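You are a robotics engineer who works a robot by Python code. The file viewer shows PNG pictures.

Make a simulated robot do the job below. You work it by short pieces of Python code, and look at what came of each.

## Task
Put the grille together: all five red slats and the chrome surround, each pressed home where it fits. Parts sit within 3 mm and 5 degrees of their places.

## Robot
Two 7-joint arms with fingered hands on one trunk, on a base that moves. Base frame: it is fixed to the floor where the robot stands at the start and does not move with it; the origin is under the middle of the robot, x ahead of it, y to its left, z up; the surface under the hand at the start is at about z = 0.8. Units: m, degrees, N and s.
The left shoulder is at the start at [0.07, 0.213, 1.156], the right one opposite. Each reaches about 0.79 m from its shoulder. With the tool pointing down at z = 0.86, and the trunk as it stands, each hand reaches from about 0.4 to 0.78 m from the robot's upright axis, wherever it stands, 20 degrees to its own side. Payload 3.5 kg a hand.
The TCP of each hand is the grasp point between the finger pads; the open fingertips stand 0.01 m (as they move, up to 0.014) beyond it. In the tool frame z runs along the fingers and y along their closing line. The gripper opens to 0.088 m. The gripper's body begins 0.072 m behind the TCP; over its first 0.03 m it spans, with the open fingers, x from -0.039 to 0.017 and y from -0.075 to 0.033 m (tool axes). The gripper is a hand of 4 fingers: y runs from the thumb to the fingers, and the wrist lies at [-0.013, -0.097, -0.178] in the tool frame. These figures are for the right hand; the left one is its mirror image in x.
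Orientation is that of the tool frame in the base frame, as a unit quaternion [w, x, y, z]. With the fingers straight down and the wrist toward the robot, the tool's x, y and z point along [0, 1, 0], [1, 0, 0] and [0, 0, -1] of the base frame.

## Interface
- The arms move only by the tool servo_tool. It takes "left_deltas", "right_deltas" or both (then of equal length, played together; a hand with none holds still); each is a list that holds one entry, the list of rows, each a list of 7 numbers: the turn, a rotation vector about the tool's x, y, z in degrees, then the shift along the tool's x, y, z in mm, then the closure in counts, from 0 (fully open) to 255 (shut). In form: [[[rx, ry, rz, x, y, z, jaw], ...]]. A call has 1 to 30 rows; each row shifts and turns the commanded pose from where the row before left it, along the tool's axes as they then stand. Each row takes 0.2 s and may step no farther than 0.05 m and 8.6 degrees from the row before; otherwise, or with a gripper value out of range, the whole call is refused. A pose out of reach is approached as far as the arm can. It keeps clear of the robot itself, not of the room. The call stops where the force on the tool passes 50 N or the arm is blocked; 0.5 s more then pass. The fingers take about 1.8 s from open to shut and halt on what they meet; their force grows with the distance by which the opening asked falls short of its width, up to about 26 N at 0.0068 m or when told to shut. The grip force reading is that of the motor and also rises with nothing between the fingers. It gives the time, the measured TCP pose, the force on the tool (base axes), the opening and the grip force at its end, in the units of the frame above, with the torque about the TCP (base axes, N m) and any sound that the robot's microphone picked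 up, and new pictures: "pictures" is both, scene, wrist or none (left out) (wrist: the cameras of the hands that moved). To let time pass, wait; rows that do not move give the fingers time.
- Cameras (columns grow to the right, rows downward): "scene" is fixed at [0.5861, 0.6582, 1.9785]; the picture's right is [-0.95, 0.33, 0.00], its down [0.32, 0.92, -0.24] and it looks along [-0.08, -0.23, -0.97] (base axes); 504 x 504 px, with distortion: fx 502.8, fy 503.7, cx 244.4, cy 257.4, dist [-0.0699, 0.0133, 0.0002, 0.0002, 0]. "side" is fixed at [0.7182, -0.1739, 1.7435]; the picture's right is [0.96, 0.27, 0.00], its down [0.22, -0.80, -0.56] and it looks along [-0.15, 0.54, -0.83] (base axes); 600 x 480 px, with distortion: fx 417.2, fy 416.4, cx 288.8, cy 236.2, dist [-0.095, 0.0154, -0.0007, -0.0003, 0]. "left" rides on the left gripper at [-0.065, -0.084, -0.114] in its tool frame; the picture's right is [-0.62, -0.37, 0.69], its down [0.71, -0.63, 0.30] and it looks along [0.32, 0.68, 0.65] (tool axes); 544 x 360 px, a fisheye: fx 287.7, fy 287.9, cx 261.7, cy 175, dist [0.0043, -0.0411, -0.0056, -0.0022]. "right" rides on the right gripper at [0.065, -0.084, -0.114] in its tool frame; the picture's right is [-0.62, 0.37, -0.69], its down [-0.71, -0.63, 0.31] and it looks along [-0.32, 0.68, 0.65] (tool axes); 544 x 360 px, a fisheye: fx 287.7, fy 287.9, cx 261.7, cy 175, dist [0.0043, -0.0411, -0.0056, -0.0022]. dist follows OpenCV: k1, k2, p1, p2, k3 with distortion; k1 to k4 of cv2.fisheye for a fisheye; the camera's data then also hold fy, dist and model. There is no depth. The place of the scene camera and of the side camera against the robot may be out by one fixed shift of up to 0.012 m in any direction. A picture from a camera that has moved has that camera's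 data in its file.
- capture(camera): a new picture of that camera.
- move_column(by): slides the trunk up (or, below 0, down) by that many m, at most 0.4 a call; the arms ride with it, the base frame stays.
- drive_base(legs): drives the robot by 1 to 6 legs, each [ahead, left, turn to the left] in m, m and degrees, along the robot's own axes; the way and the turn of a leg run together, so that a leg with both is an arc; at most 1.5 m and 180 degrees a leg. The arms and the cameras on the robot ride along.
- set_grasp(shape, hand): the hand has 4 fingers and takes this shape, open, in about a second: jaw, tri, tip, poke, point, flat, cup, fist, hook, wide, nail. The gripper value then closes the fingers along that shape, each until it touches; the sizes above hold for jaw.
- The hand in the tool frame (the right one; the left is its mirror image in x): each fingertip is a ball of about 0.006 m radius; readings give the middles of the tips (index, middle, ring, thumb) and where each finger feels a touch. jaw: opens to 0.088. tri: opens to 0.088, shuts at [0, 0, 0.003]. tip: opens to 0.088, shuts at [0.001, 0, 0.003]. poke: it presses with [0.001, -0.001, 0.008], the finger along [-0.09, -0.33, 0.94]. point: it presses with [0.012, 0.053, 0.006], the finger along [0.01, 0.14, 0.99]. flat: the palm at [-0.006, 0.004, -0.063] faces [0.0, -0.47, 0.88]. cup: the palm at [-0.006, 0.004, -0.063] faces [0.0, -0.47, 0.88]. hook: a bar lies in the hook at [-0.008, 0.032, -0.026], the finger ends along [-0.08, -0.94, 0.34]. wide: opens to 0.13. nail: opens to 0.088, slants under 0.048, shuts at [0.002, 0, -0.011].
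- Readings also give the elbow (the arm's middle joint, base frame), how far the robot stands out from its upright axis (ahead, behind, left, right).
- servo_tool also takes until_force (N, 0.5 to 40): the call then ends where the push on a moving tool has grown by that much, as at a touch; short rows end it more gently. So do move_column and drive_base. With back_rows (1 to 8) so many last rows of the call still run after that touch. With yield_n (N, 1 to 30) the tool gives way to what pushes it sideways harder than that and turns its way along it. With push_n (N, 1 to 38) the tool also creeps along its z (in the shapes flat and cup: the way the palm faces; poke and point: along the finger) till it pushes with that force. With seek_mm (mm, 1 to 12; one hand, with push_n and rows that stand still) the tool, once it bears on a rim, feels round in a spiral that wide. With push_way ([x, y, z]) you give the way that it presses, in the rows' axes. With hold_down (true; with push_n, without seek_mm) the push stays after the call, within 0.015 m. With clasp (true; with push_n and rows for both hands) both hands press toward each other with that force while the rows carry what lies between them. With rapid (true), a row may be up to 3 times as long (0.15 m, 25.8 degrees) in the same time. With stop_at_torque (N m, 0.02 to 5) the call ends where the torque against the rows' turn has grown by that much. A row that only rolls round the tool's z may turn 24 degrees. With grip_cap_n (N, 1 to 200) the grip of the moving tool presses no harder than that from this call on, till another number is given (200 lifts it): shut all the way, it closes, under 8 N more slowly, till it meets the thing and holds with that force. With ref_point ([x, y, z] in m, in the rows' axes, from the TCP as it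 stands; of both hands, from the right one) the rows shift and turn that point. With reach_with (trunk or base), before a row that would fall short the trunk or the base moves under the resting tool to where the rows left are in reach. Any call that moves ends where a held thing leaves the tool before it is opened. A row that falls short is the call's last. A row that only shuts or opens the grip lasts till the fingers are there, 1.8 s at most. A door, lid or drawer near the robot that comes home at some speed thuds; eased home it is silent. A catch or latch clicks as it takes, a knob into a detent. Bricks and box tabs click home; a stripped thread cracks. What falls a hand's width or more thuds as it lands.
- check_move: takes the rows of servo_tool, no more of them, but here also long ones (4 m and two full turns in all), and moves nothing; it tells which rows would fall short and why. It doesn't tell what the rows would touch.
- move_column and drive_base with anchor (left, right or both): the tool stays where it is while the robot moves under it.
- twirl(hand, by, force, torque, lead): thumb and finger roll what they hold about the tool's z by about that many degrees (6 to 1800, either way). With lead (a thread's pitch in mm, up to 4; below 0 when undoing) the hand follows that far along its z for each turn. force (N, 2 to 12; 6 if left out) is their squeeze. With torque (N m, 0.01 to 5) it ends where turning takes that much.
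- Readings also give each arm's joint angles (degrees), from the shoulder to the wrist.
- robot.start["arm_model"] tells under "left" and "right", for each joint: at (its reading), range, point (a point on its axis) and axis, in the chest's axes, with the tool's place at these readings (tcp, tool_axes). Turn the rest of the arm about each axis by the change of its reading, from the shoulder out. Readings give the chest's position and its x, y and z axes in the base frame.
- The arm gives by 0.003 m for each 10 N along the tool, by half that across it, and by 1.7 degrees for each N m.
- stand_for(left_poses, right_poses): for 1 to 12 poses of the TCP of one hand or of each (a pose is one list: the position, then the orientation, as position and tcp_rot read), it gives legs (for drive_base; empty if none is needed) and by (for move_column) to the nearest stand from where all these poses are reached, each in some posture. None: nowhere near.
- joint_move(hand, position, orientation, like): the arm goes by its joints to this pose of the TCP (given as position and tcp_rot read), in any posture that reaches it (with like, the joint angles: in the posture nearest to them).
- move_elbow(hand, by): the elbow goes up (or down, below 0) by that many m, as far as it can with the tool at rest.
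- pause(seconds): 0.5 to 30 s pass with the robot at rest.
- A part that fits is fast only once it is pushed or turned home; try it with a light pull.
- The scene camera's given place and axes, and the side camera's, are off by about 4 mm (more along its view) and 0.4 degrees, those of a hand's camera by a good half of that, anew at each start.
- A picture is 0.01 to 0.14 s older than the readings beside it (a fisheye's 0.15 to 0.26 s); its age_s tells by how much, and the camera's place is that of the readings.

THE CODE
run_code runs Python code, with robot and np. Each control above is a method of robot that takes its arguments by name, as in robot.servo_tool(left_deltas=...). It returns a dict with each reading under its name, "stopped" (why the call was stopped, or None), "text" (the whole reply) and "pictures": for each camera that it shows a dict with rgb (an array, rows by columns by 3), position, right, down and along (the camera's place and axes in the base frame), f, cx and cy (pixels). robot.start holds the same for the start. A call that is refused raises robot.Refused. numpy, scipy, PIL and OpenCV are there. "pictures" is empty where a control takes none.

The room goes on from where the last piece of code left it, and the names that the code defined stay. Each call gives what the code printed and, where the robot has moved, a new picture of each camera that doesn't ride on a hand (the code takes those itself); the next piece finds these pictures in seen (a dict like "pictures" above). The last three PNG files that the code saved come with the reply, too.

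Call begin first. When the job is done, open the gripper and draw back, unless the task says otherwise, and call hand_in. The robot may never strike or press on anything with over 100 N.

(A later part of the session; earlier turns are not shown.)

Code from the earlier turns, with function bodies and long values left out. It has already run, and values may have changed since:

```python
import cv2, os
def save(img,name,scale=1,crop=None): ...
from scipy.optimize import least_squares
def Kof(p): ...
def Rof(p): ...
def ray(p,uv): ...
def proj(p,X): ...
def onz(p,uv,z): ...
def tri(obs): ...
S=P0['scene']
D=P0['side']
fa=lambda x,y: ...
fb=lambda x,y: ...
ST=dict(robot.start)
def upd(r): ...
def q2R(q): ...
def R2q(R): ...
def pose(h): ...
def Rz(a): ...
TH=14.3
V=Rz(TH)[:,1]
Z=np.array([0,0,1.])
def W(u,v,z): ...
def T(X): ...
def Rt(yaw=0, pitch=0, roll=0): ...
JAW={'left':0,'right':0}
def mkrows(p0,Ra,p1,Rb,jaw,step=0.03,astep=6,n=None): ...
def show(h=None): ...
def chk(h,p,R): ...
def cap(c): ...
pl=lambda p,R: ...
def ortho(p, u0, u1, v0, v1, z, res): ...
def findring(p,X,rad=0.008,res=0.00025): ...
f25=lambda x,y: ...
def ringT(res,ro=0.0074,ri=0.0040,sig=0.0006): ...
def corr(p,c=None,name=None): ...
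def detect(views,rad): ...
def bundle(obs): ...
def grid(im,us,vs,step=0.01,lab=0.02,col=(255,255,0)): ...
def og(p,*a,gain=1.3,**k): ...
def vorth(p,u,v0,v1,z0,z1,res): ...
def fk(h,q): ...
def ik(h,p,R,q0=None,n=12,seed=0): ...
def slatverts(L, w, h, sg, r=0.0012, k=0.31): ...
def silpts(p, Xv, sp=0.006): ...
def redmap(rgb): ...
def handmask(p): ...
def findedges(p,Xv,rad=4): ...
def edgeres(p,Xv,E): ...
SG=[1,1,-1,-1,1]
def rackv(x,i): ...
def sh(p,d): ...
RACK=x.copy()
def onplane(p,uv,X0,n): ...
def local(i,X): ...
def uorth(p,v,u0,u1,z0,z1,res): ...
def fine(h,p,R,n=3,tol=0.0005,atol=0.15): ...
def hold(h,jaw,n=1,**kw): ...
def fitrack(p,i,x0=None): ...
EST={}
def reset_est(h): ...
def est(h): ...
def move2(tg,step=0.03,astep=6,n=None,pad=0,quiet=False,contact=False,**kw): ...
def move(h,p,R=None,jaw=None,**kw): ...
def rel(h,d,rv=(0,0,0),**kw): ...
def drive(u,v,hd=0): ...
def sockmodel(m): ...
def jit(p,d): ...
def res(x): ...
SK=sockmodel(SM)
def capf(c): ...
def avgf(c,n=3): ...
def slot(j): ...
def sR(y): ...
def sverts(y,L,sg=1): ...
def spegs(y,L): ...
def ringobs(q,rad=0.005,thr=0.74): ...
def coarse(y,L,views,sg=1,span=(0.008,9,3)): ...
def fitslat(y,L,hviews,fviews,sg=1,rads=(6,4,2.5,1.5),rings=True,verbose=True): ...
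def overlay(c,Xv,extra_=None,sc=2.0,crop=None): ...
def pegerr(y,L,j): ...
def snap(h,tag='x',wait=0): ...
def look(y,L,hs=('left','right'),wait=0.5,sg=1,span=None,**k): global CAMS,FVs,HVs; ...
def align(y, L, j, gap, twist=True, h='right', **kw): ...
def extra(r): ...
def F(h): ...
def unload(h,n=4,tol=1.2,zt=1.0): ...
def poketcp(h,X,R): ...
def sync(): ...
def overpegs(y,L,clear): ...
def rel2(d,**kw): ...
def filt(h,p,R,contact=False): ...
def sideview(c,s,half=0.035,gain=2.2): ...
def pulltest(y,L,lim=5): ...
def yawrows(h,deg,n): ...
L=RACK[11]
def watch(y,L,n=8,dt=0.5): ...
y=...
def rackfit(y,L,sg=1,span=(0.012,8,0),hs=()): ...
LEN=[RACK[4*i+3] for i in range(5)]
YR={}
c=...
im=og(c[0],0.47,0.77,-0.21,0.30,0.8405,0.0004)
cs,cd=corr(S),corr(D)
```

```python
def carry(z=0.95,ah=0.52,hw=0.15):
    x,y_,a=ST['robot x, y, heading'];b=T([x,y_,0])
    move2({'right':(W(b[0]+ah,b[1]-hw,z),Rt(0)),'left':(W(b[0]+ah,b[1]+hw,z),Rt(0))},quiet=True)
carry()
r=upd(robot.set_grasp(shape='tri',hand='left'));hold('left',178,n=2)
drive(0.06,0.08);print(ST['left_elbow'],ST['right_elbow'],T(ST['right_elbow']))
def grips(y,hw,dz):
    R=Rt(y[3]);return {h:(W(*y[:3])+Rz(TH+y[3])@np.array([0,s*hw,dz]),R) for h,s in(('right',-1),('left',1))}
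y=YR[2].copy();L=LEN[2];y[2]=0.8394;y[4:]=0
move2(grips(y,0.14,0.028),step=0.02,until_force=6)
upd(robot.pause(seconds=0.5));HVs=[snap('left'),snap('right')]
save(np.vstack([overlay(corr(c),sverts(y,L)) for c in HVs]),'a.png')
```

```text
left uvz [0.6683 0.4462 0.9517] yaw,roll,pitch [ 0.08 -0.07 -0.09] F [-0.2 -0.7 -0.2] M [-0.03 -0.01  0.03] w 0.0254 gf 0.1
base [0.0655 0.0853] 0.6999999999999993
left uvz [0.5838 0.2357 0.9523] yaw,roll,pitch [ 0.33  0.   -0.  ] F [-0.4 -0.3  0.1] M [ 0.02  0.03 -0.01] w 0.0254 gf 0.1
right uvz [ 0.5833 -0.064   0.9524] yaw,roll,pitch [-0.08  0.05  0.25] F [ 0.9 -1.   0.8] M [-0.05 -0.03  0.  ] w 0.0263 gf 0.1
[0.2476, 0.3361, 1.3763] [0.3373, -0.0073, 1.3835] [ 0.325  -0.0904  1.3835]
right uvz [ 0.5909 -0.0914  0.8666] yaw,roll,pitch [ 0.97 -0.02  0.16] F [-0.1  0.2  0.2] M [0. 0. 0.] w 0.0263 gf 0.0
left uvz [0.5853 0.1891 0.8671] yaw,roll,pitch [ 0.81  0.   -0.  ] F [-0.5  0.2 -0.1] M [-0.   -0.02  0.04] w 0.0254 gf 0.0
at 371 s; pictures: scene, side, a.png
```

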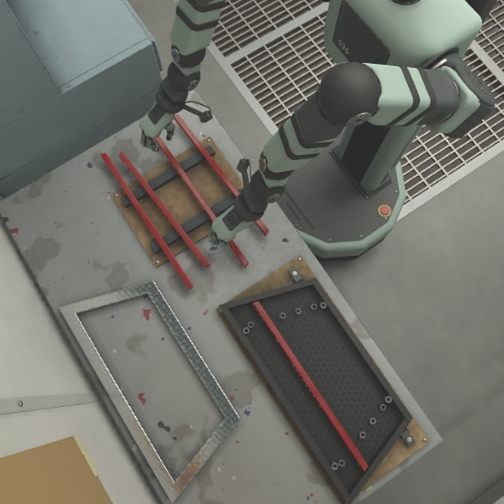

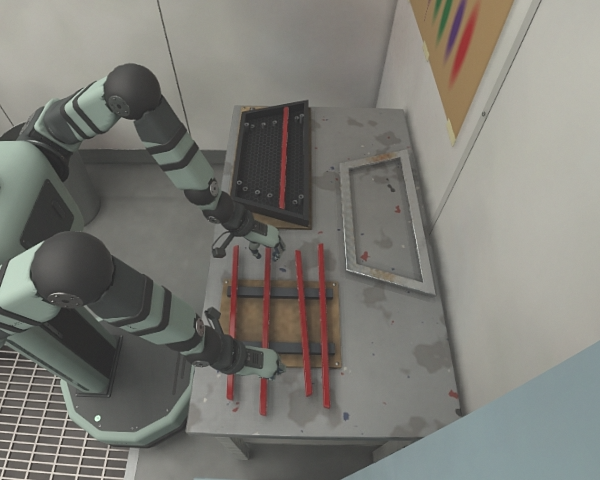

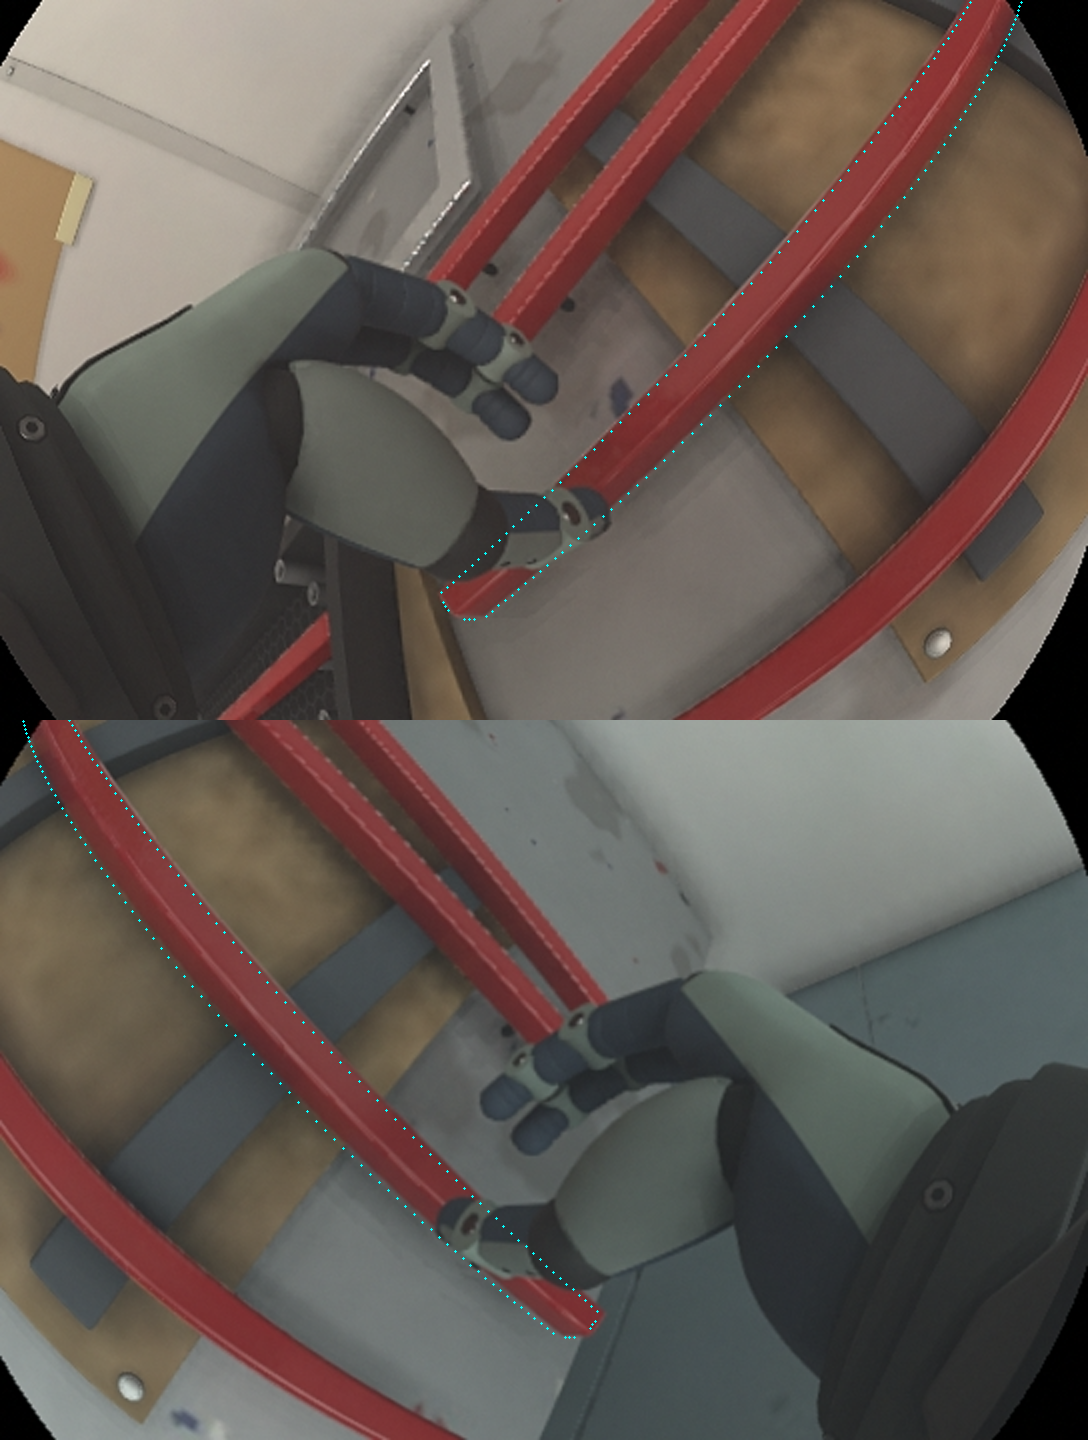

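```python
poly=np.array([(470,385),(505,335),(570,285),(690,245),(740,245),(840,300),(960,370),(1088,330),(1088,720),(812,720),(820,620),(735,510),(610,572),(545,566),(470,542),(432,505),(440,455),(490,440)])/2
HM={}
for h in('left','right'):
    m=np.zeros((360,544),np.uint8);pp=poly.copy()
    if h=='left': pp[:,0]=np.where(pp[:,0]>540,-5,523.4-pp[:,0])
    cv2.fillPoly(m,[np.round(pp).astype(np.int32)],1);HM[h]=m>0
def fmask(p):
    q=corr(p);m=np.zeros(p['rgb'].shape[:2],np.uint8)
    for h in('left','right'):
        t,R=pose(h);s=1 if h=='right' else -1;f=lambda x,y,z:t+R@np.array([s*x,y,z])
        wr=f(-0.013,-0.097,-0.178)
        for a,b,r in[(f(0,-.015,0),f(0,.015,0),.017),(f(0,.02,-.02),f(-.01,.02,-.07),.028),(f(0,-.02,-.02),f(0,-.04,-.07),.02),(f(-.01,-.01,-.08),wr,.042),(wr,np.array(ST[h+'_elbow']),.05),(f(.065,-.084,-.12),f(0,-.07,-.14),.022)]:
            uv=proj(q,[a,b]);w=r*q['f']/np.linalg.norm((a+b)/2-q['position'])
            cv2.line(m,tuple(np.round(uv[0]).astype(int).tolist()),tuple(np.round(uv[1]).astype(int).tolist()),1,max(1,int(2*w)))
    return m>0
def look(y,L,hs=('left','right'),wait=0.5,sg=1,span=None,**k):
    global HVs,FVs,CAMS
    if wait: upd(robot.pause(seconds=wait))
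    HVs=[snap(h) for h in hs];FVs=[capf('scene'),capf('side')]
    for p in HVs: p['mask']=HM[p['hand']]
    for p in FVs: p['mask']=fmask(p)
    if span is not None: y=coarse(y,L,[corr(p) for p in HVs+FVs],sg,span)
    y,CAMS=fitslat(y,L,HVs,FVs,sg,**k);return y
def hold2(jaw,n=1,**kw):
    JAW['left']=JAW['right']=jaw
    r=upd(robot.servo_tool(left_deltas=[[[0,0,0,0,0,0,jaw]]*n],right_deltas=[[[0,0,0,0,0,0,jaw]]*n],**kw));extra(r);show();return r
move2(grips(y,0.14,-0.0025),step=0.008,until_force=5)
hold2(255,n=3,grip_cap_n=14)
y=look(y,L,rings=False,rads=(4,2.5,1.5))
rel2({'left':(0,0,25),'right':(0,0,25)},step=0.005,until_force=8)
rel2({'left':(0,0,55),'right':(0,0,55)},step=0.012)
y=y+[0,0,0.08,0,0,0]
for i in range(3): y=look(y,L,rings=False,wait=1)
save(np.vstack([overlay(c,sverts(y,L),spegs(y,L)) for c in CAMS[:2]]),'a.png')
```

```text
right uvz [ 0.588  -0.0914  0.8373] yaw,roll,pitch [ 0.97 -0.02  0.16] F [0.2 0.9 0.2] M [ 0.   -0.03  0.  ] w 0.0263 gf 0.1
left uvz [0.5849 0.1881 0.8363] yaw,roll,pitch [ 0.81 -0.07 -0.09] F [1.3 0.3 0.4] M [ 0.    0.01 -0.02] w 0.0254 gf 0.1
left uvz [0.5853 0.1874 0.8358] yaw,roll,pitch [ 0.81 -0.07 -0.09] F [ 0.3 -0.6  1.2] M [ 0.   -0.03  0.02] w 0.0072 gf 13.7
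right uvz [ 0.5882 -0.0909  0.8376] yaw,roll,pitch [ 0.97 -0.02  0.16] F [-0.5  0.5  0.2] M [0.02 0.   0.01] w 0.0089 gf 13.6
slat [0.5853 0.0478 0.8403] yaw,tilt,twist [ 0.71 -0.17  1.55] | n [30, 47, 67, 79] rings [0, 0] res [0.03, 0.05, 0.15, 0.08] jit [array([-0.1,  0.4, -0.3]), array([-1.7,  0.4,  0.4])]
left uvz [0.5851 0.1851 0.8608] yaw,roll,pitch [ 0.81  0.02 -0.16] F [ 0.5 -1.9  0. ] M [-0.01  0.01 -0.02] w 0.0072 gf 13.8
right uvz [ 0.5921 -0.0924  0.864 ] yaw,roll,pitch [ 0.97 -0.02  0.16] F [-0.1  1.1  0.2] M [0.01 0.02 0.02] w 0.0087 gf 14.0
left uvz [0.5847 0.1872 0.9153] yaw,roll,pitch [ 0.81 -0.07 -0.09] F [ 1.1 -2.6 -0.5] M [-0.04  0.01  0.01] w 0.0072 gf 14.4
right uvz [ 0.5916 -0.0929  0.9187] yaw,roll,pitch [ 0.97 -0.02  0.16] F [-0.4  2.6  0.3] M [ 0.01 -0.05 -0.02] w 0.0087 gf 13.4
slat [0.5865 0.0472 0.9207] yaw,tilt,twist [ 1.19 -0.54  2.86] | n [26, 38, 57, 64] rings [0, 0] res [0.05, 0.07, 0.17, 0.08] jit [array([ 0.4,  0.4, -0.2]), array([-1.3,  0.5,  0.6])]
slat [0.5867 0.0472 0.921 ] yaw,tilt,twist [ 1.22 -0.5   3.01] | n [25, 38, 58, 63] rings [0, 0] res [0.05, 0.09, 0.16, 0.09] jit [array([0.5, 0.5, 0.1]), array([-1. ,  0.5,  0.8])]
slat [0.5869 0.0471 0.9206] yaw,tilt,twist [ 1.16 -0.47  3.54] | n [26, 36, 57, 64] rings [0, 0] res [0.09, 0.05, 0.21, 0.09] jit [array([ 0.5,  0.8, -0.2]), array([-1.1,  0.5,  0.4])]
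at 382 s; pictures: scene, side, a.png
```

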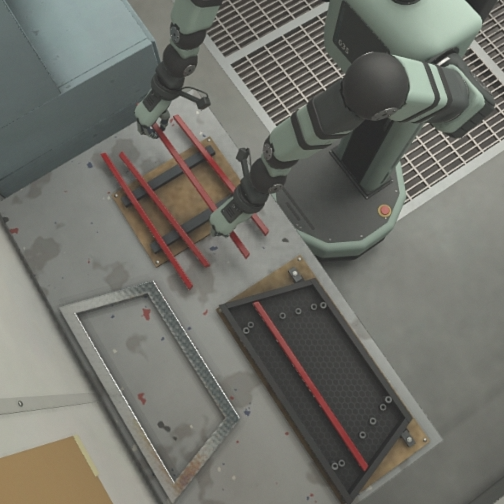

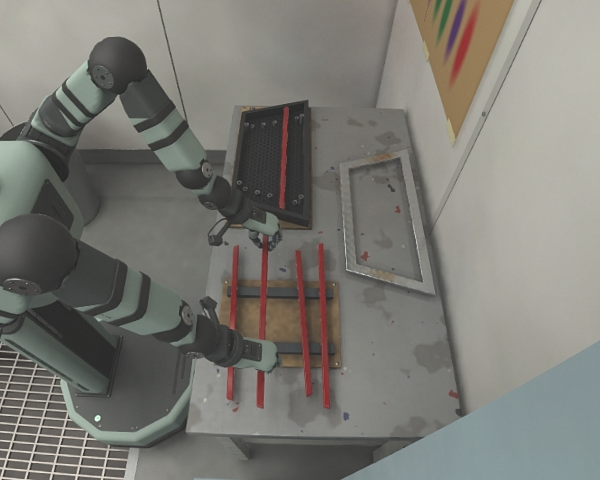

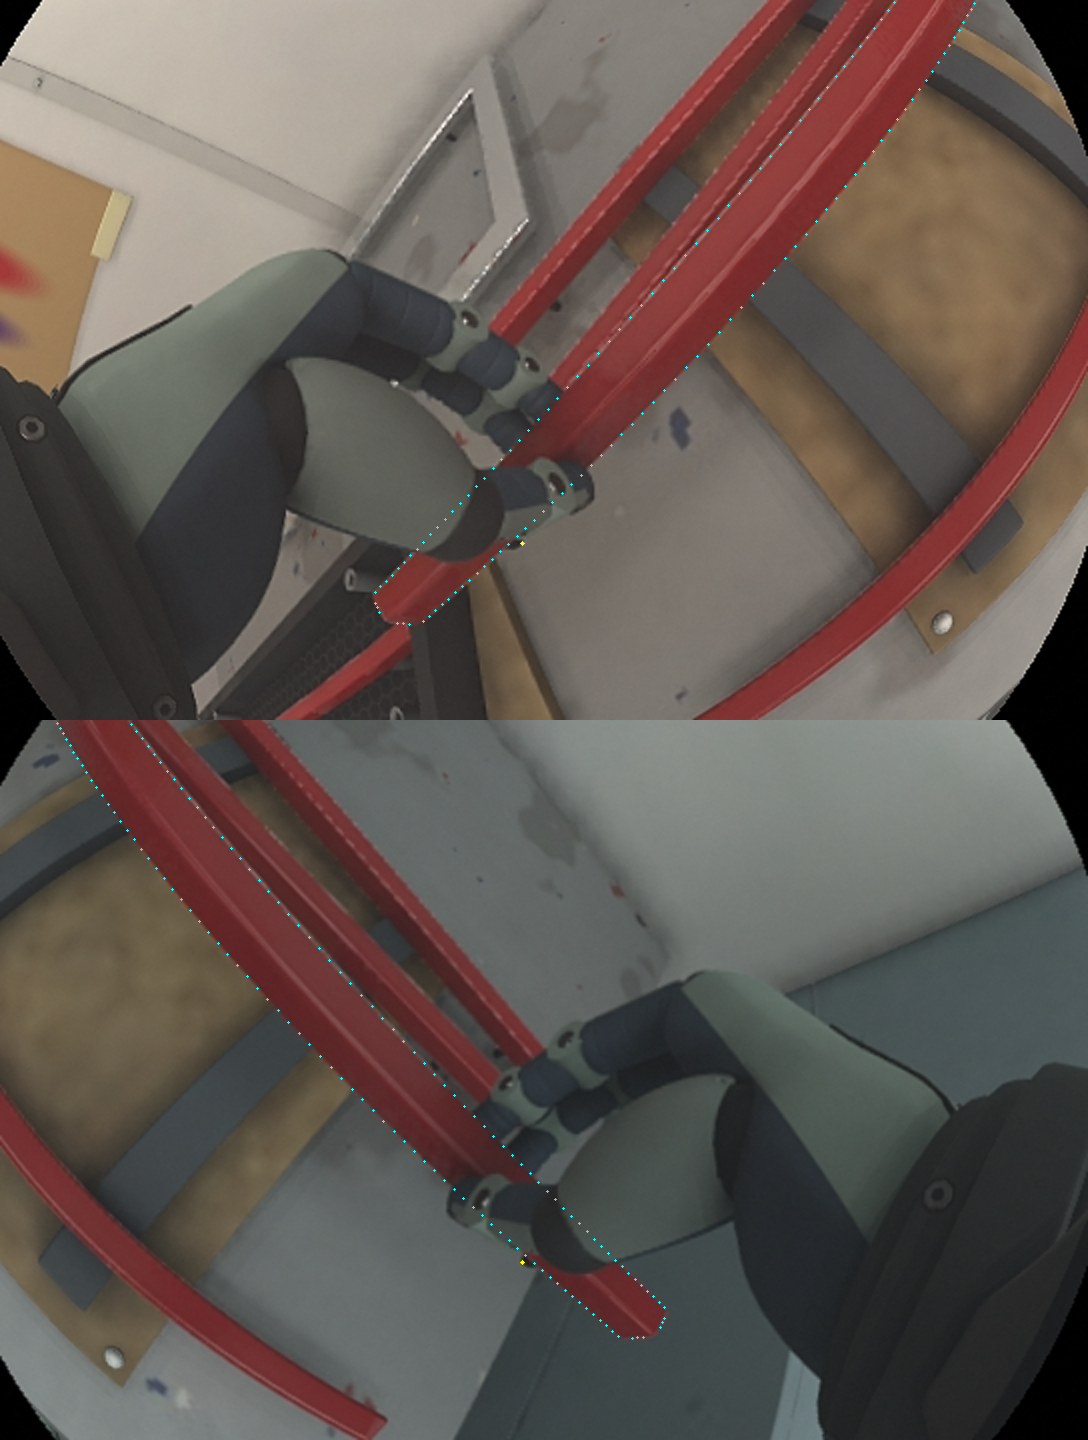

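```python
def handframe():
    pl,pr=pose('left')[0],pose('right')[0];d=T(pl-pr);return (pl+pr)/2,np.degrees(np.arctan2(-d[0],d[1]))
def predict(y,old):
    m,a=handframe();X=m+Rz(a-old[1])@(W(*y[:3])-old[0]);z=y.copy();z[:3]=T(X);z[3]+=a-old[1];return z
OFF=np.array([-0.0005,0,0]);SA2=-0.38
def align2(y,L,j,gap,twist=0.0,relax=True,**kw):
    tgt=np.r_[T(slot(j))+OFF+[0,0,0.0271+gap],SA2,0,y[5]*(1-twist)]
    Rd=sR(tgt)@sR(y).T;mid=spegs(y,L).mean(0);tg={}
    sq=(F('left')[1]-F('right')[1])/2*0.00012 if relax else 0
    for h,s in(('left',1),('right',-1)):
        p,R=est(h);tg[h]=(slot(j)+W(*OFF)+Z*gap+Rd@(p-mid)+V*s*sq,Rd@R)
    r=move2(tg,**{'step':0.008,'astep':1.5,'contact':True,**kw})
    tgt[:3]=T(slot(j)+W(*OFF)+Z*gap+sR(tgt)@np.array([0,0,0.0271]))
    return tgt,r
old=handframe();drive(0.115,0.595);y=predict(y,old)
y=look(y,L,span=(0.002,1,0));pegerr(y,L,4)
y,r=align2(y,L,4,0.020,until_force=6)
y=look(y,L);pegerr(y,L,4)
save(np.vstack([overlay(c,sverts(y,L),spegs(y,L)) for c in CAMS[:2]]),'a.png')
```

```text
base [0.1129 0.5894] 1.0999999999999996
left uvz [0.6326 0.6963 0.915 ] yaw,roll,pitch [ 0.81 -0.07 -0.09] F [-0.5 -2.   0.5] M [ 0.02 -0.01  0.01] w 0.0067 gf 14.0
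right uvz [0.6406 0.4181 0.9185] yaw,roll,pitch [ 0.97 -0.02  0.16] F [-0.8  2.4 -0.8] M [0.   0.01 0.02] w 0.0086 gf 14.4
slat [0.6361 0.5558 0.9205] yaw,tilt,twist [ 1.29 -0.22  3.75] | n [62, 58, 59, 40] rings [1, 3] res [0.05, 0.05, 0.1, 0.1] jit [array([-0.2, -0.3,  0. ]), array([-1.2, -0.8, -0.6])]
peg - socket (u,v,z mm): right [-15.5 -13.3  67.1] left [-25.3 -14.7  65.7]
left uvz [0.6588 0.7099 0.8694] yaw,roll,pitch [-0.9   0.34 -0.12] F [-1.1 -2.2  0.2] M [0.02 0.   0.  ] w 0.0067 gf 13.8
right uvz [0.6557 0.43   0.8706] yaw,roll,pitch [-0.49  0.27 -0.21] F [-0.5  1.4  0.5] M [ 0.01 -0.01 -0.03] w 0.0086 gf 14.3
slat [0.657  0.5699 0.8749] yaw,tilt,twist [-0.8  -0.11  7.16] | n [62, 65, 104, 64] rings [1, 2] res [0.04, 0.07, 0.05, 0.09] jit [array([-0.1, -1.3,  1. ]), array([ 0.5, -0.1,  0.1])]
peg - socket (u,v,z mm): right [-2.7  0.9 21.3] left [ 0.4 -0.5 20.7]
at 389 s; pictures: scene, side, a.png
```

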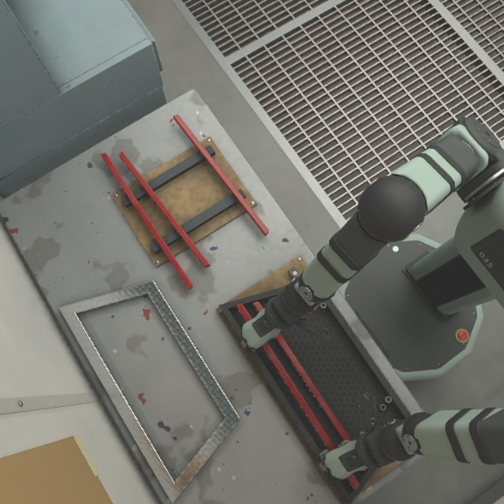

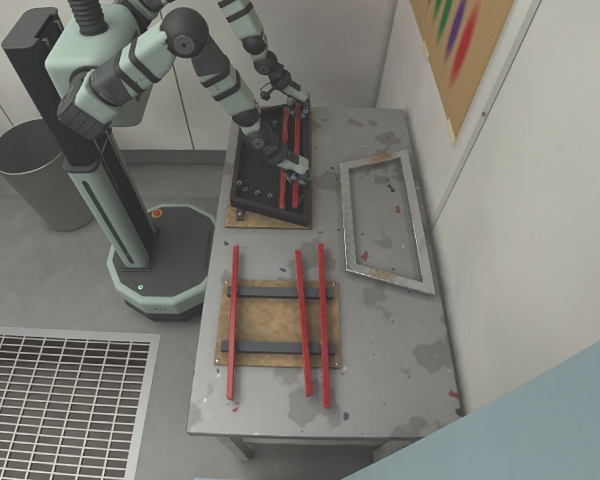

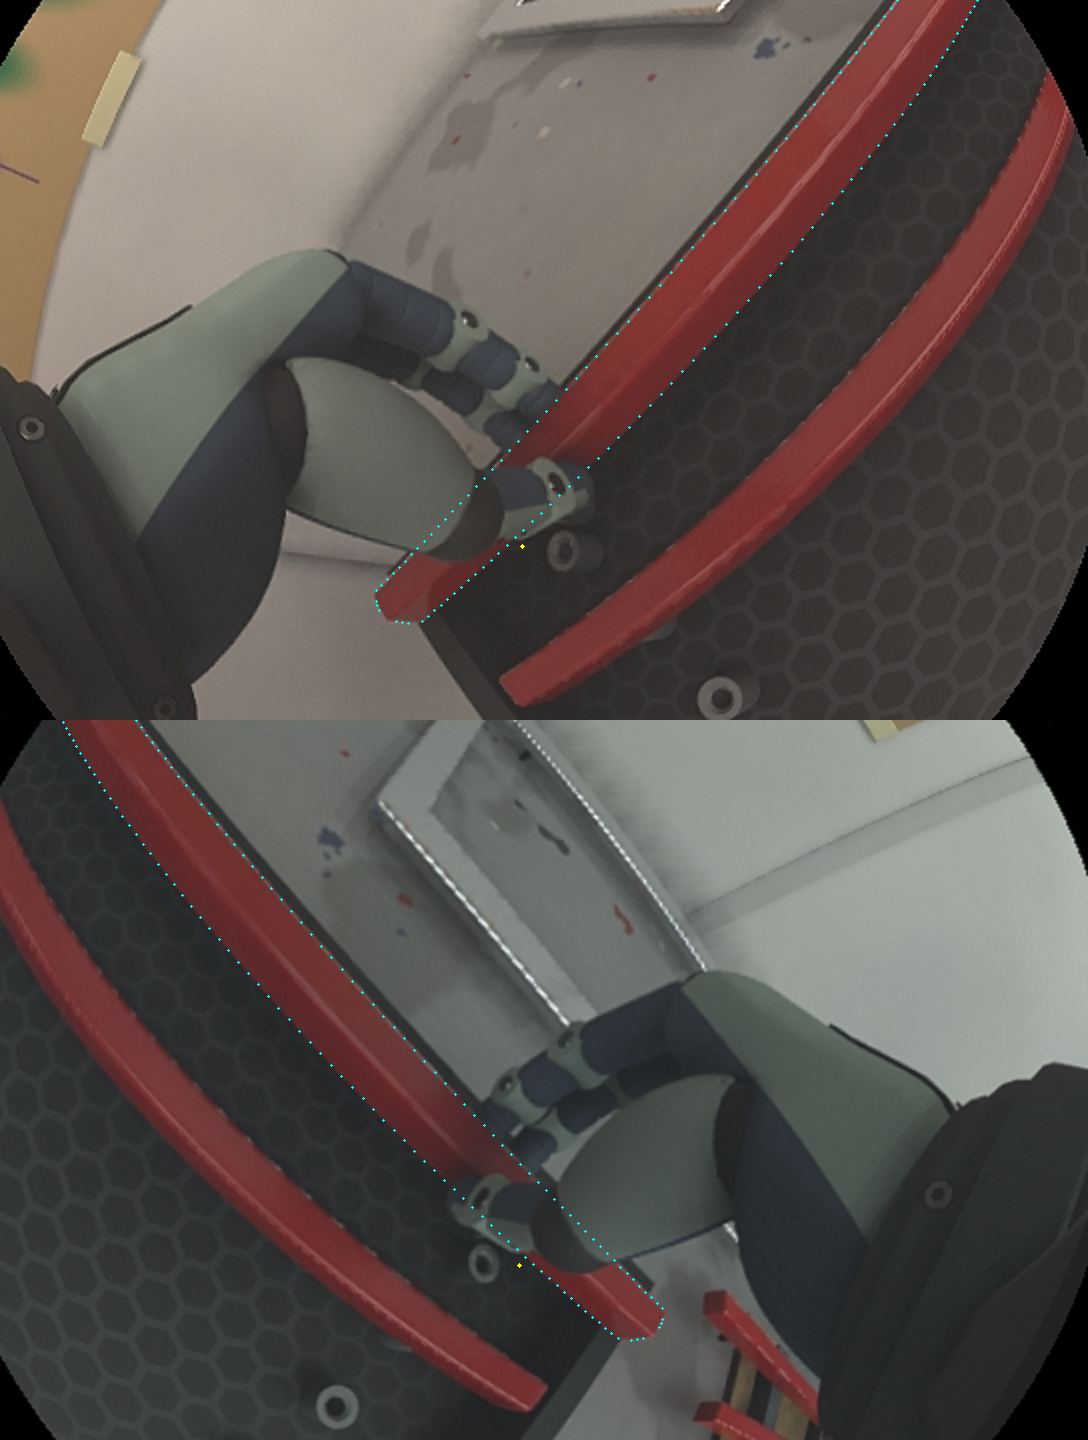

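```python
def fitslat(y,L,hviews,fviews,sg=1,rads=(5,3.5,2.5,1.5),rings=True,verbose=True,tw=None):
    hq=[corr(p) for p in hviews];fq=[corr(p) for p in fviews];so=[ringobs(q) if rings else [] for q in hq];y0=np.array(y,float)
    x=np.r_[y,np.zeros(6*len(hq))]
    if tw is not None: x[5]=tw
    full=lambda x:np.r_[x[:5],tw] if tw is not None else x[:6]
    for rad in rads:
        cams=[jit(q,x[6+6*k:12+6*k]) for k,q in enumerate(hq)]+fq
        for c,q in zip(cams,hq+fq):
            if 'red' not in q: q['red']=redmap(q['rgb'])
            c['red']=q['red']
        E=[findedges(c,sverts(full(x),L,sg),rad if c['model']=='fisheye' else min(rad,2.5)) for c in cams]
        def f(x,parts=False):
            cams=[jit(q,x[6+6*k:12+6*k]) for k,q in enumerate(hq)]+fq;Xv=sverts(full(x),L,sg)
            er=[edgeres(c,Xv,e) for c,e in zip(cams,E)]
            if parts: return er
            out=[e/0.4 for e in er]
            for c,s_ in zip(cams,so):
                if s_: out.append(((proj(c,SK[[a for a,_ in s_]])-np.array([b for _,b in s_]))/0.15).ravel())
            out+=[x[6:]/np.array(([.0015]*3+[.003]*3)*len(hq)),(x[:6]-y0)/np.array([.01,.01,.01,5,5,6])]
            return np.concatenate(out)
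        o=least_squares(f,x,loss='soft_l1' if rad>3 else 'cauchy',f_scale=1.5,x_scale=np.r_[[.001]*3,[.3,.3,2],[.001]*(6*len(hq))]);x=o.x
    x[:6]=full(x)
    if verbose:
        print('slat',x[:3].round(4),'yaw,tilt,twist',x[3:6].round(2),'| n',[len(e) for e in E],'rings',[len(s) for s in so],'res',[round(float(np.median(np.abs(e))),2) if len(e) else None for e in f(x,True)],'jit',[ (T(x[6+6*k:9+6*k])*1000).round(1).tolist() for k in range(len(hq))])
    return x[:6],[jit(q,x[6+6*k:12+6*k]) for k,q in enumerate(hq)]+fq
y=look(y,L,tw=2.5);pegerr(y,L,4)
y,r=align2(y,L,4,0.004,twist=0.6,until_force=5)
y=look(y,L,tw=1);pegerr(y,L,4)
y,r=align2(y,L,4,0.002,pad=3)
y=look(y,L,tw=1);pegerr(y,L,4)
```

```text
slat [0.6563 0.5693 0.8743] yaw,tilt,twist [-0.83 -0.04  2.5 ] | n [62, 65, 101, 66] rings [1, 2] res [0.04, 0.05, 0.19, 0.17] jit [[0.7, -0.5, -0.4], [0.8, -0.9, -1.2]]
peg - socket (u,v,z mm): right [-1.2  0.4 20.3] left [ 2.1 -1.  20. ]
left uvz [0.6548 0.7102 0.8531] yaw,roll,pitch [-0.65  0.15  1.49] F [ 0.2 -0.8 -0.1] M [-0.03 -0.01  0.04] w 0.0067 gf 14.0
right uvz [0.6561 0.4315 0.8558] yaw,roll,pitch [-0.17  0.14  1.49] F [ 0.1  1.2 -0.6] M [ 0.01 -0.   -0.03] w 0.0085 gf 13.6
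slat [0.6542 0.5693 0.8592] yaw,tilt,twist [-0.09 -0.18  1.  ] | n [55, 38, 104, 64] rings [0, 0] res [0.05, 0.06, 0.07, 0.16] jit [[0.7, 0.4, 0.1], [0.4, -1.4, 0.2]]
peg - socket (u,v,z mm): right [-0.4  0.2  5.6] left [-1.6 -1.2  4.5]
left uvz [0.6562 0.7103 0.8505] yaw,roll,pitch [-0.65  0.15  1.49] F [-0.4  0.7  0.1] M [-0.   -0.01  0.04] w 0.0066 gf 13.4
right uvz [0.6541 0.4328 0.8536] yaw,roll,pitch [-0.64  0.61  1.71] F [ 0.1 -1.6 -0.3] M [-0.03  0.02 -0.03] w 0.0086 gf 14.4
slat [0.6546 0.5698 0.8566] yaw,tilt,twist [-0.47 -0.24  1.  ] | n [48, 40, 104, 68] rings [0, 0] res [0.05, 0.07, 0.06, 0.16] jit [[1.4, 0.8, 0.6], [-0.5, -2.1, 0.7]]
peg - socket (u,v,z mm): right [-1.1  0.8  3.2] left [-0.  -0.6  1.7]
at 393 s; pictures: scene, side
```

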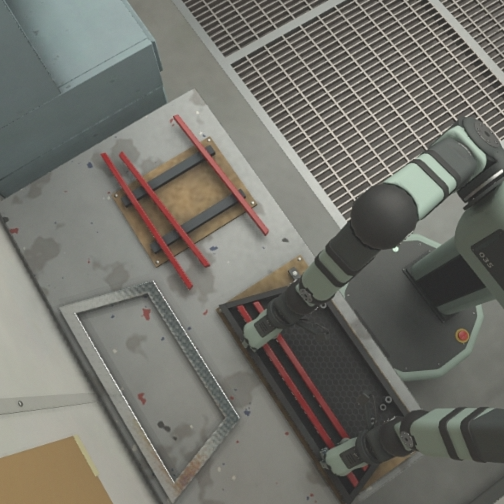

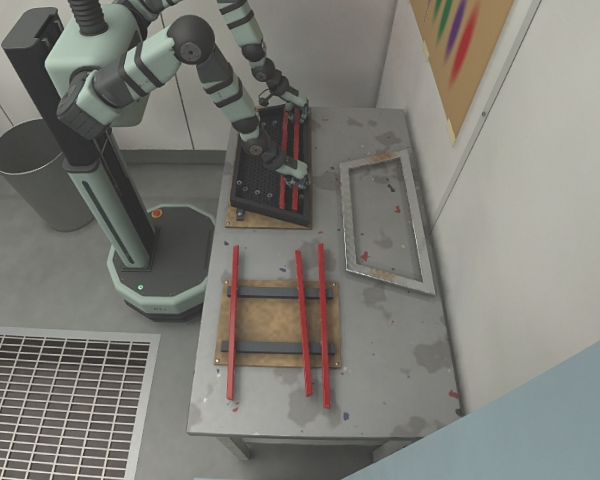

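```python
def Fm(h): return T(ST.get(h+'_mean force',ST[h+'_ft_force']))
def seat(y,L,j,n=14,lim=9,dz=1.5,tw=1,after=1):
    snapped=0
    for i in range(n):
        d={h:(np.clip(Fm(h)[0]*0.12,-.5,.5),np.clip(Fm(h)[1]*0.10,-.5,.5),-dz if Fm(h)[2]<lim else 0) for h in('left','right')}
        if all(v[2]==0 for v in d.values()): break
        r=rel2(d,pad=3,contact=True,quiet=True)
        y=look(y,L,wait=0,rads=(4,2.5,1.5),verbose=False,tw=tw,rings=False);print('R',Fm('right').round(1),'L',Fm('left').round(1),end=' ');pegerr(y,L,j)
        if r['stopped']: break
        if 'snap' in r['text'] or snapped:
            snapped+=1
            if snapped>after: break
    return y,snapped
y,sn=seat(y,L,4);print(sn,ST['right_touch'],ST['left_touch'],ST['right_fingertips'],ST['left_fingertips'])
```

```text
R [ 0.4 -0.4 -0.5] L [-0.3  0.5  0.2] peg - socket (u,v,z mm): right [-1.5  1.1  4.3] left [ 0.5 -0.3  3.3]
R [ 1.9 -1.   0.5] L [-1.2  0.4  0.2] peg - socket (u,v,z mm): right [-1.1  1.3  5.4] left [-0.2 -0.   3. ]
R [ 0.7 -0.9  2.4] L [0.4 0.8 1.9] peg - socket (u,v,z mm): right [-1.   1.   4.5] left [-0.2 -0.4  2.5]
R [ 0.1 -2.1  3.6] L [0.9 0.9 3.9] peg - socket (u,v,z mm): right [-0.9  0.8  4. ] left [-0.3 -0.6 -0.1]
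R [ 0.1 -1.6  4. ] L [0.6 0.3 2.9] peg - socket (u,v,z mm): right [-0.9  0.6  2.1] left [-0.2 -0.7 -0.8]
R [ 0.9 -1.6  4.9] L [-1.8 -0.3  6.4] peg - socket (u,v,z mm): right [-0.8  0.6  2.2] left [-0.1 -0.8 -0.6]
R [-0.5 -1.3  5.9] L [-0.   0.6  8. ] peg - socket (u,v,z mm): right [-0.9  0.7  1.5] left [-0.2 -0.7 -0.5]
R [-1.1 -1.8 10.1] L [ 0.1  0.8 10.9] peg - socket (u,v,z mm): right [-1.   0.8  0.3] left [-0.2 -0.6 -0.4]
0 [[0.0077, 0.004, 0.0027], [-0.0073, 0.004, 0.0035], None, [-0.0004, -0.0106, 0.0021]] [[-0.0074, 0.0054, 0.0041], [0.0057, 0.0232, 0.0026], None, [-0.0012, -0.0073, 0.0034]] [[0.0084, 0.0085, 0.0033], [-0.0068, 0.008, 0.0038], [-0.0208, -0.0038, -0.0549], [0.0002, -0.013, 0.0018]] [[-0.0084, 0.0098, 0.0035], [0.0072, 0.0093, 0.004], [0.0212, -0.0028, -0.0569], [-0.0017, -0.0121, 0.0029]]
at 401 s; pictures: scene, side
```

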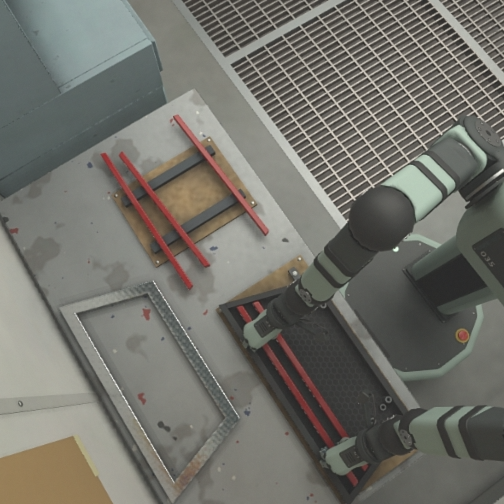

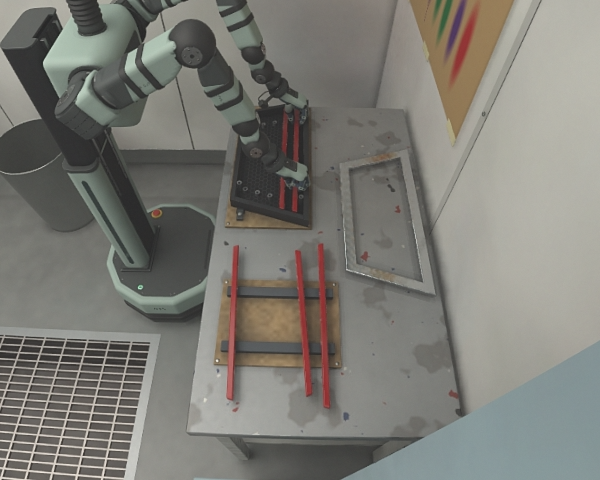

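```python
show();print({h:T(est(h)[0]) for h in EST})
y=look(y,L,tw=1);pegerr(y,L,4)
def zoom(c,X,w=45,sc=8,gain=2.2):
    uv=proj(c,X)[0];x0,y0=int(uv[0])-w,int(uv[1])-w;im=np.pad(c['rgb'],((w,w),(w,w),(0,0)))[y0+w:y0+3*w,x0+w:x0+3*w]
    return cv2.resize(np.clip(im*gain,0,255).astype(np.uint8),None,fx=sc,fy=sc,interpolation=cv2.INTER_CUBIC)
save(np.hstack([zoom(CAMS[0],SK[12]),zoom(CAMS[1],SK[5])]),'b.png')
save(np.vstack([overlay(c,sverts(y,L),spegs(y,L)) for c in CAMS[:2]]),'a.png')
```

```text
left uvz [0.6551 0.7122 0.8444] yaw,roll,pitch [-0.64  0.48  2.1 ] F [-0.2  1.2 11.9] M [ 0.04 -0.18  0.  ] w 0.0068 gf 13.7
right uvz [0.6545 0.4316 0.8443] yaw,roll,pitch [-0.64  0.64  2.12] F [-1.6 -1.1 10.8] M [-0.04 -0.04 -0.03] w 0.0081 gf 14.0
{'left': array([0.6551, 0.7106, 0.8385]), 'right': array([0.6563, 0.4324, 0.8399])}
slat [0.6546 0.5698 0.854 ] yaw,tilt,twist [-0.41 -0.09  1.  ] | n [29, 28, 103, 65] rings [0, 0] res [0.06, 0.16, 0.04, 0.12] jit [[1.4, -0.4, 4.3], [-0.7, -1.3, 4.0]]
peg - socket (u,v,z mm): right [-1.   0.8  0.1] left [-0.2 -0.6 -0.4]
at 401 s; pictures: scene, side, b.png, a.png
```

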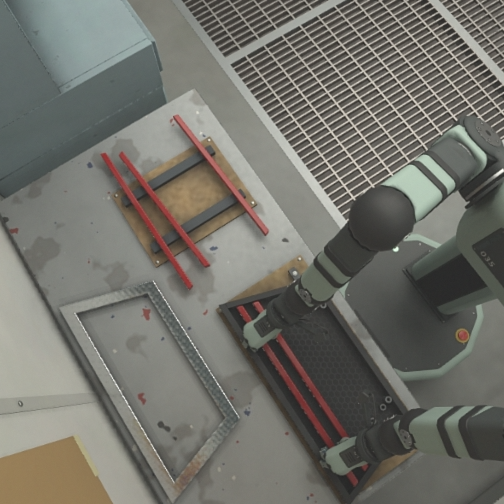

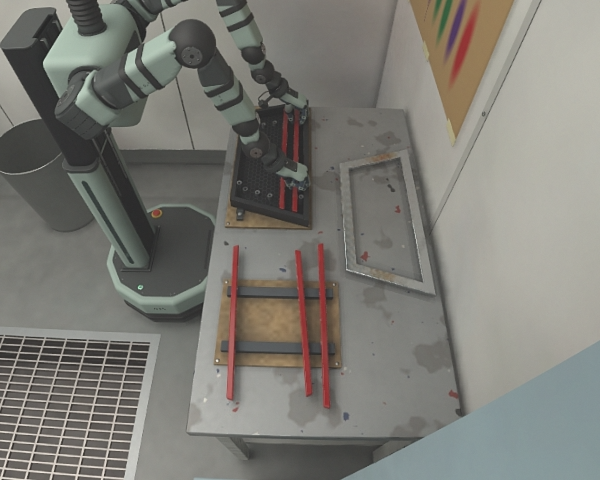

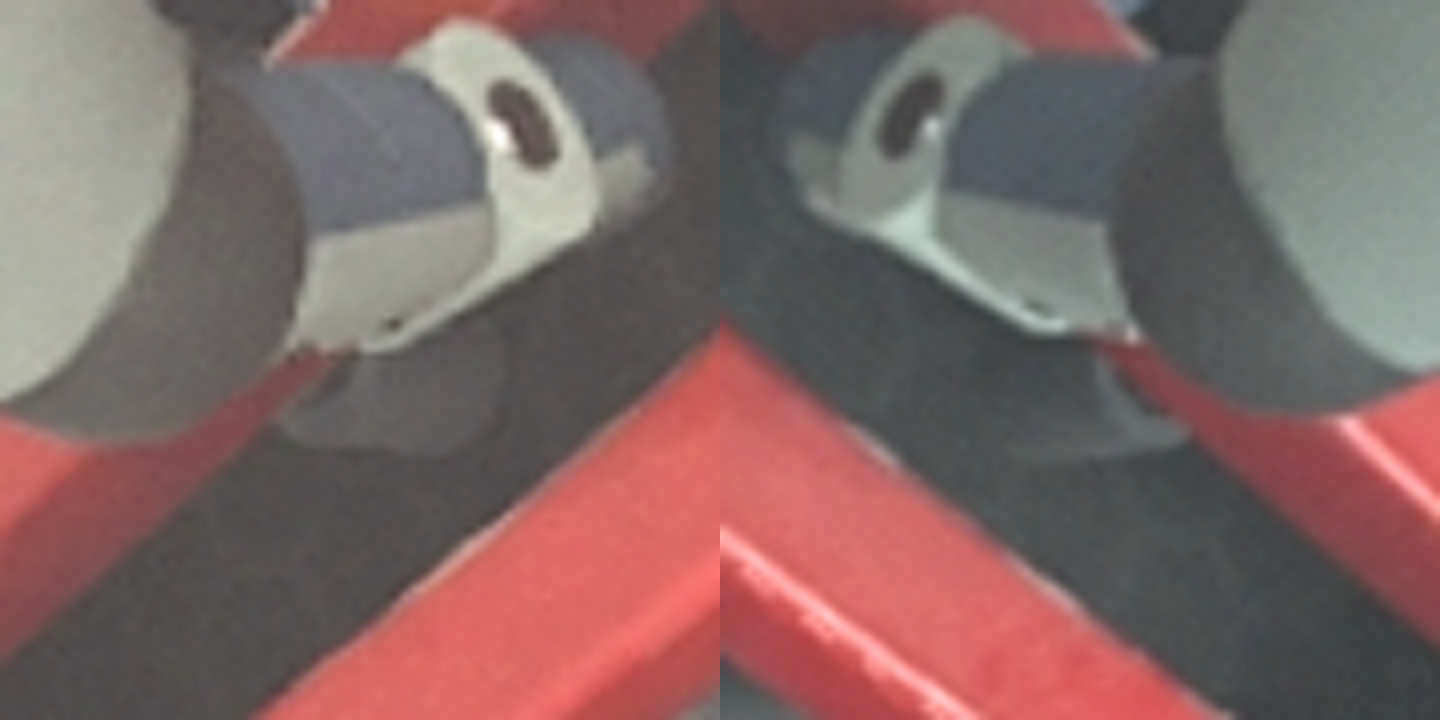

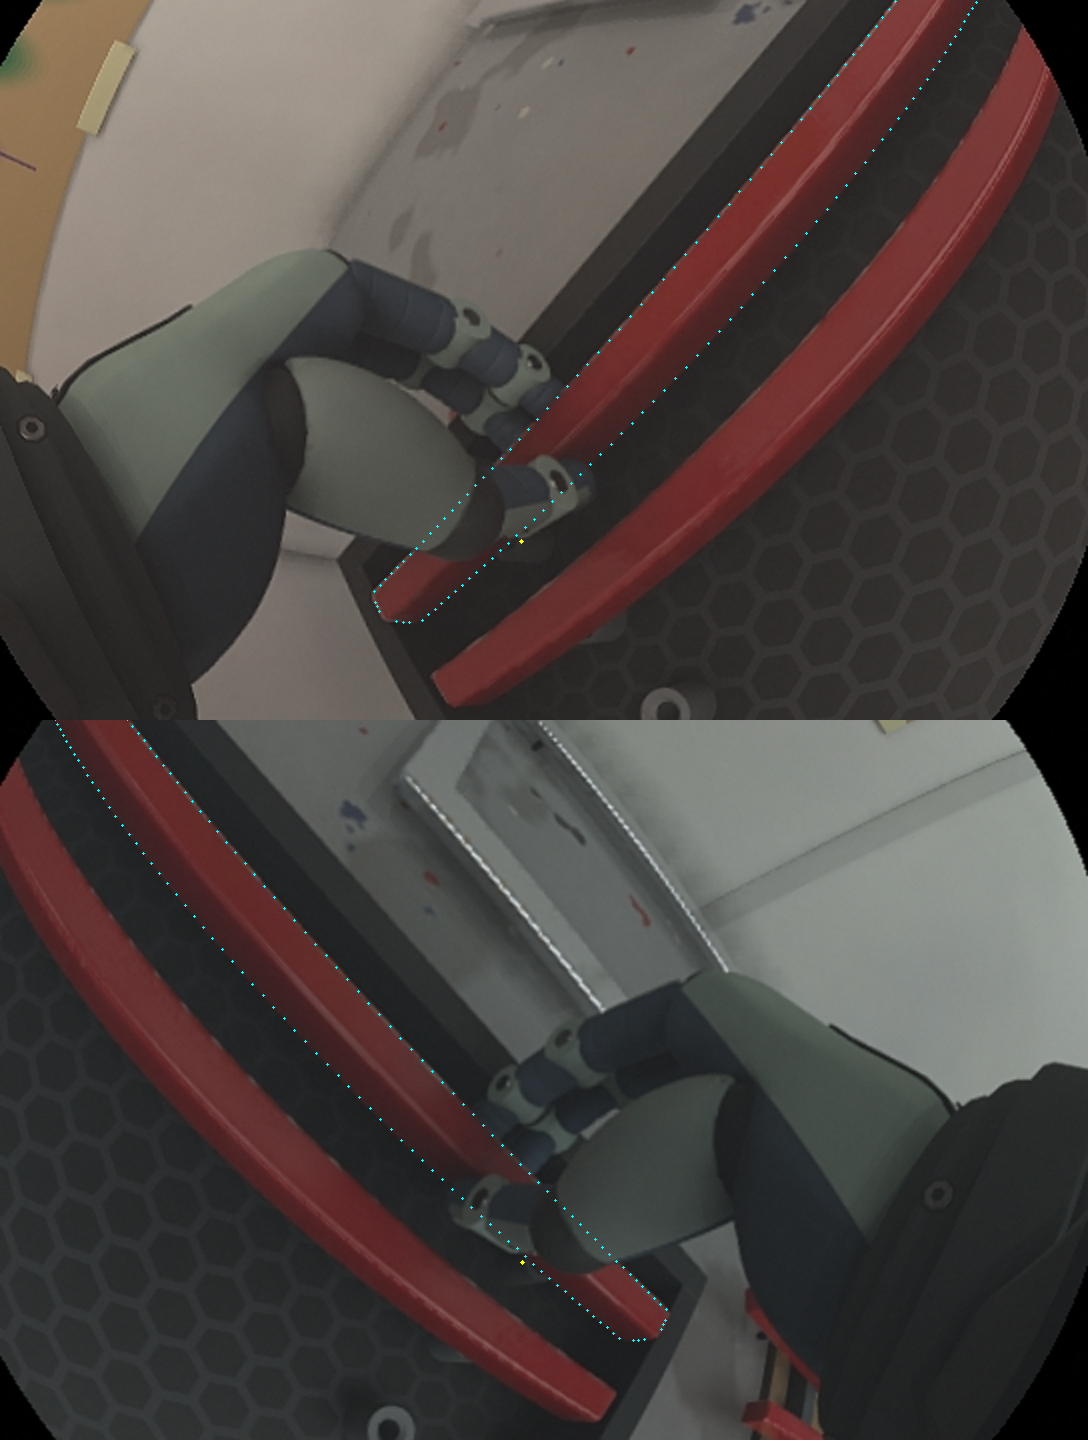

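```python
def unload2(n=4,tol=1.5,zt=1.0):
    for i in range(n):
        f={h:Fm(h)-np.array([0,0,zt]) for h in('left','right')}
        if max(np.abs(v).max() for v in f.values())<tol: break
        rel2({h:np.clip(v*np.array([.12,.10,.33]),-6,6) for h,v in f.items()},pad=3,contact=True,quiet=True)
    show()
unload2()
hold2(200,n=2)
rel2({'left':(-1,0,10),'right':(-1,0,10)},step=0.003,contact=True,until_force=6)
rel2({'left':(-40,40,45),'right':(-40,-40,45)},step=0.015)
for h in('left','right'): upd(robot.set_grasp(shape='poke',hand=h));JAW[h]=0
upd(robot.pause(seconds=1))
y[2]=0.849
y=look(y,L);pegerr(y,L,4);sync()
save(np.vstack([overlay(c,sverts(y,L),spegs(y,L)) for c in CAMS[:2]]),'a.png')
```

```text
left uvz [0.6558 0.7115 0.8442] yaw,roll,pitch [-0.49  0.4   1.44] F [ 0.8 -1.8  0.4] M [-0.01 -0.05 -0.06] w 0.0069 gf 13.8
right uvz [0.6544 0.431  0.845 ] yaw,roll,pitch [-0.64  0.61  1.71] F [-0.5 -0.2  0.5] M [-0.01  0.01 -0.05] w 0.0078 gf 14.1
left uvz [0.6547 0.7126 0.8452] yaw,roll,pitch [-0.49  0.56  1.46] F [-4.   0.2  3.3] M [-0.01 -0.09  0.  ] w 0.019 gf 0.0
right uvz [0.6538 0.4326 0.8465] yaw,roll,pitch [-0.64  0.52  1.78] F [-2.9  0.2  2.4] M [-0.   -0.04 -0.02] w 0.0176 gf 0.1
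left uvz [0.6542 0.7124 0.8549] yaw,roll,pitch [-0.49  0.4   1.44] F [-0.  -0.2  0.2] M [-0.01  0.01  0.01] w 0.0198 gf 0.0
right uvz [0.6555 0.4318 0.8561] yaw,roll,pitch [-0.48  0.54  1.62] F [ 0.8 -0.1 -0.4] M [-0.    0.02 -0.04] w 0.018 gf 0.1
left uvz [0.6139 0.7505 0.8977] yaw,roll,pitch [-0.49  0.4   1.44] F [-0.4 -0.3  0. ] M [-0.02 -0.    0.01] w 0.0194 gf 0.1
right uvz [0.6148 0.3897 0.8981] yaw,roll,pitch [-0.48  0.54  1.62] F [-0.6 -0.5  0.1] M [ 0.   -0.03  0.  ] w 0.018 gf 0.1
slat [0.6543 0.5703 0.8492] yaw,tilt,twist [-0.37  0.09  1.82] | n [61, 37, 145, 128] rings [5, 4] res [0.04, 0.08, 0.09, 0.15] jit [[1.3, 0.1, -0.9], [-0.3, 1.0, 0.4]]
peg - socket (u,v,z mm): right [-1.6  1.4 -5.2] left [-1.1 -0.  -4.6]
at 414 s; pictures: scene, side, a.png
```

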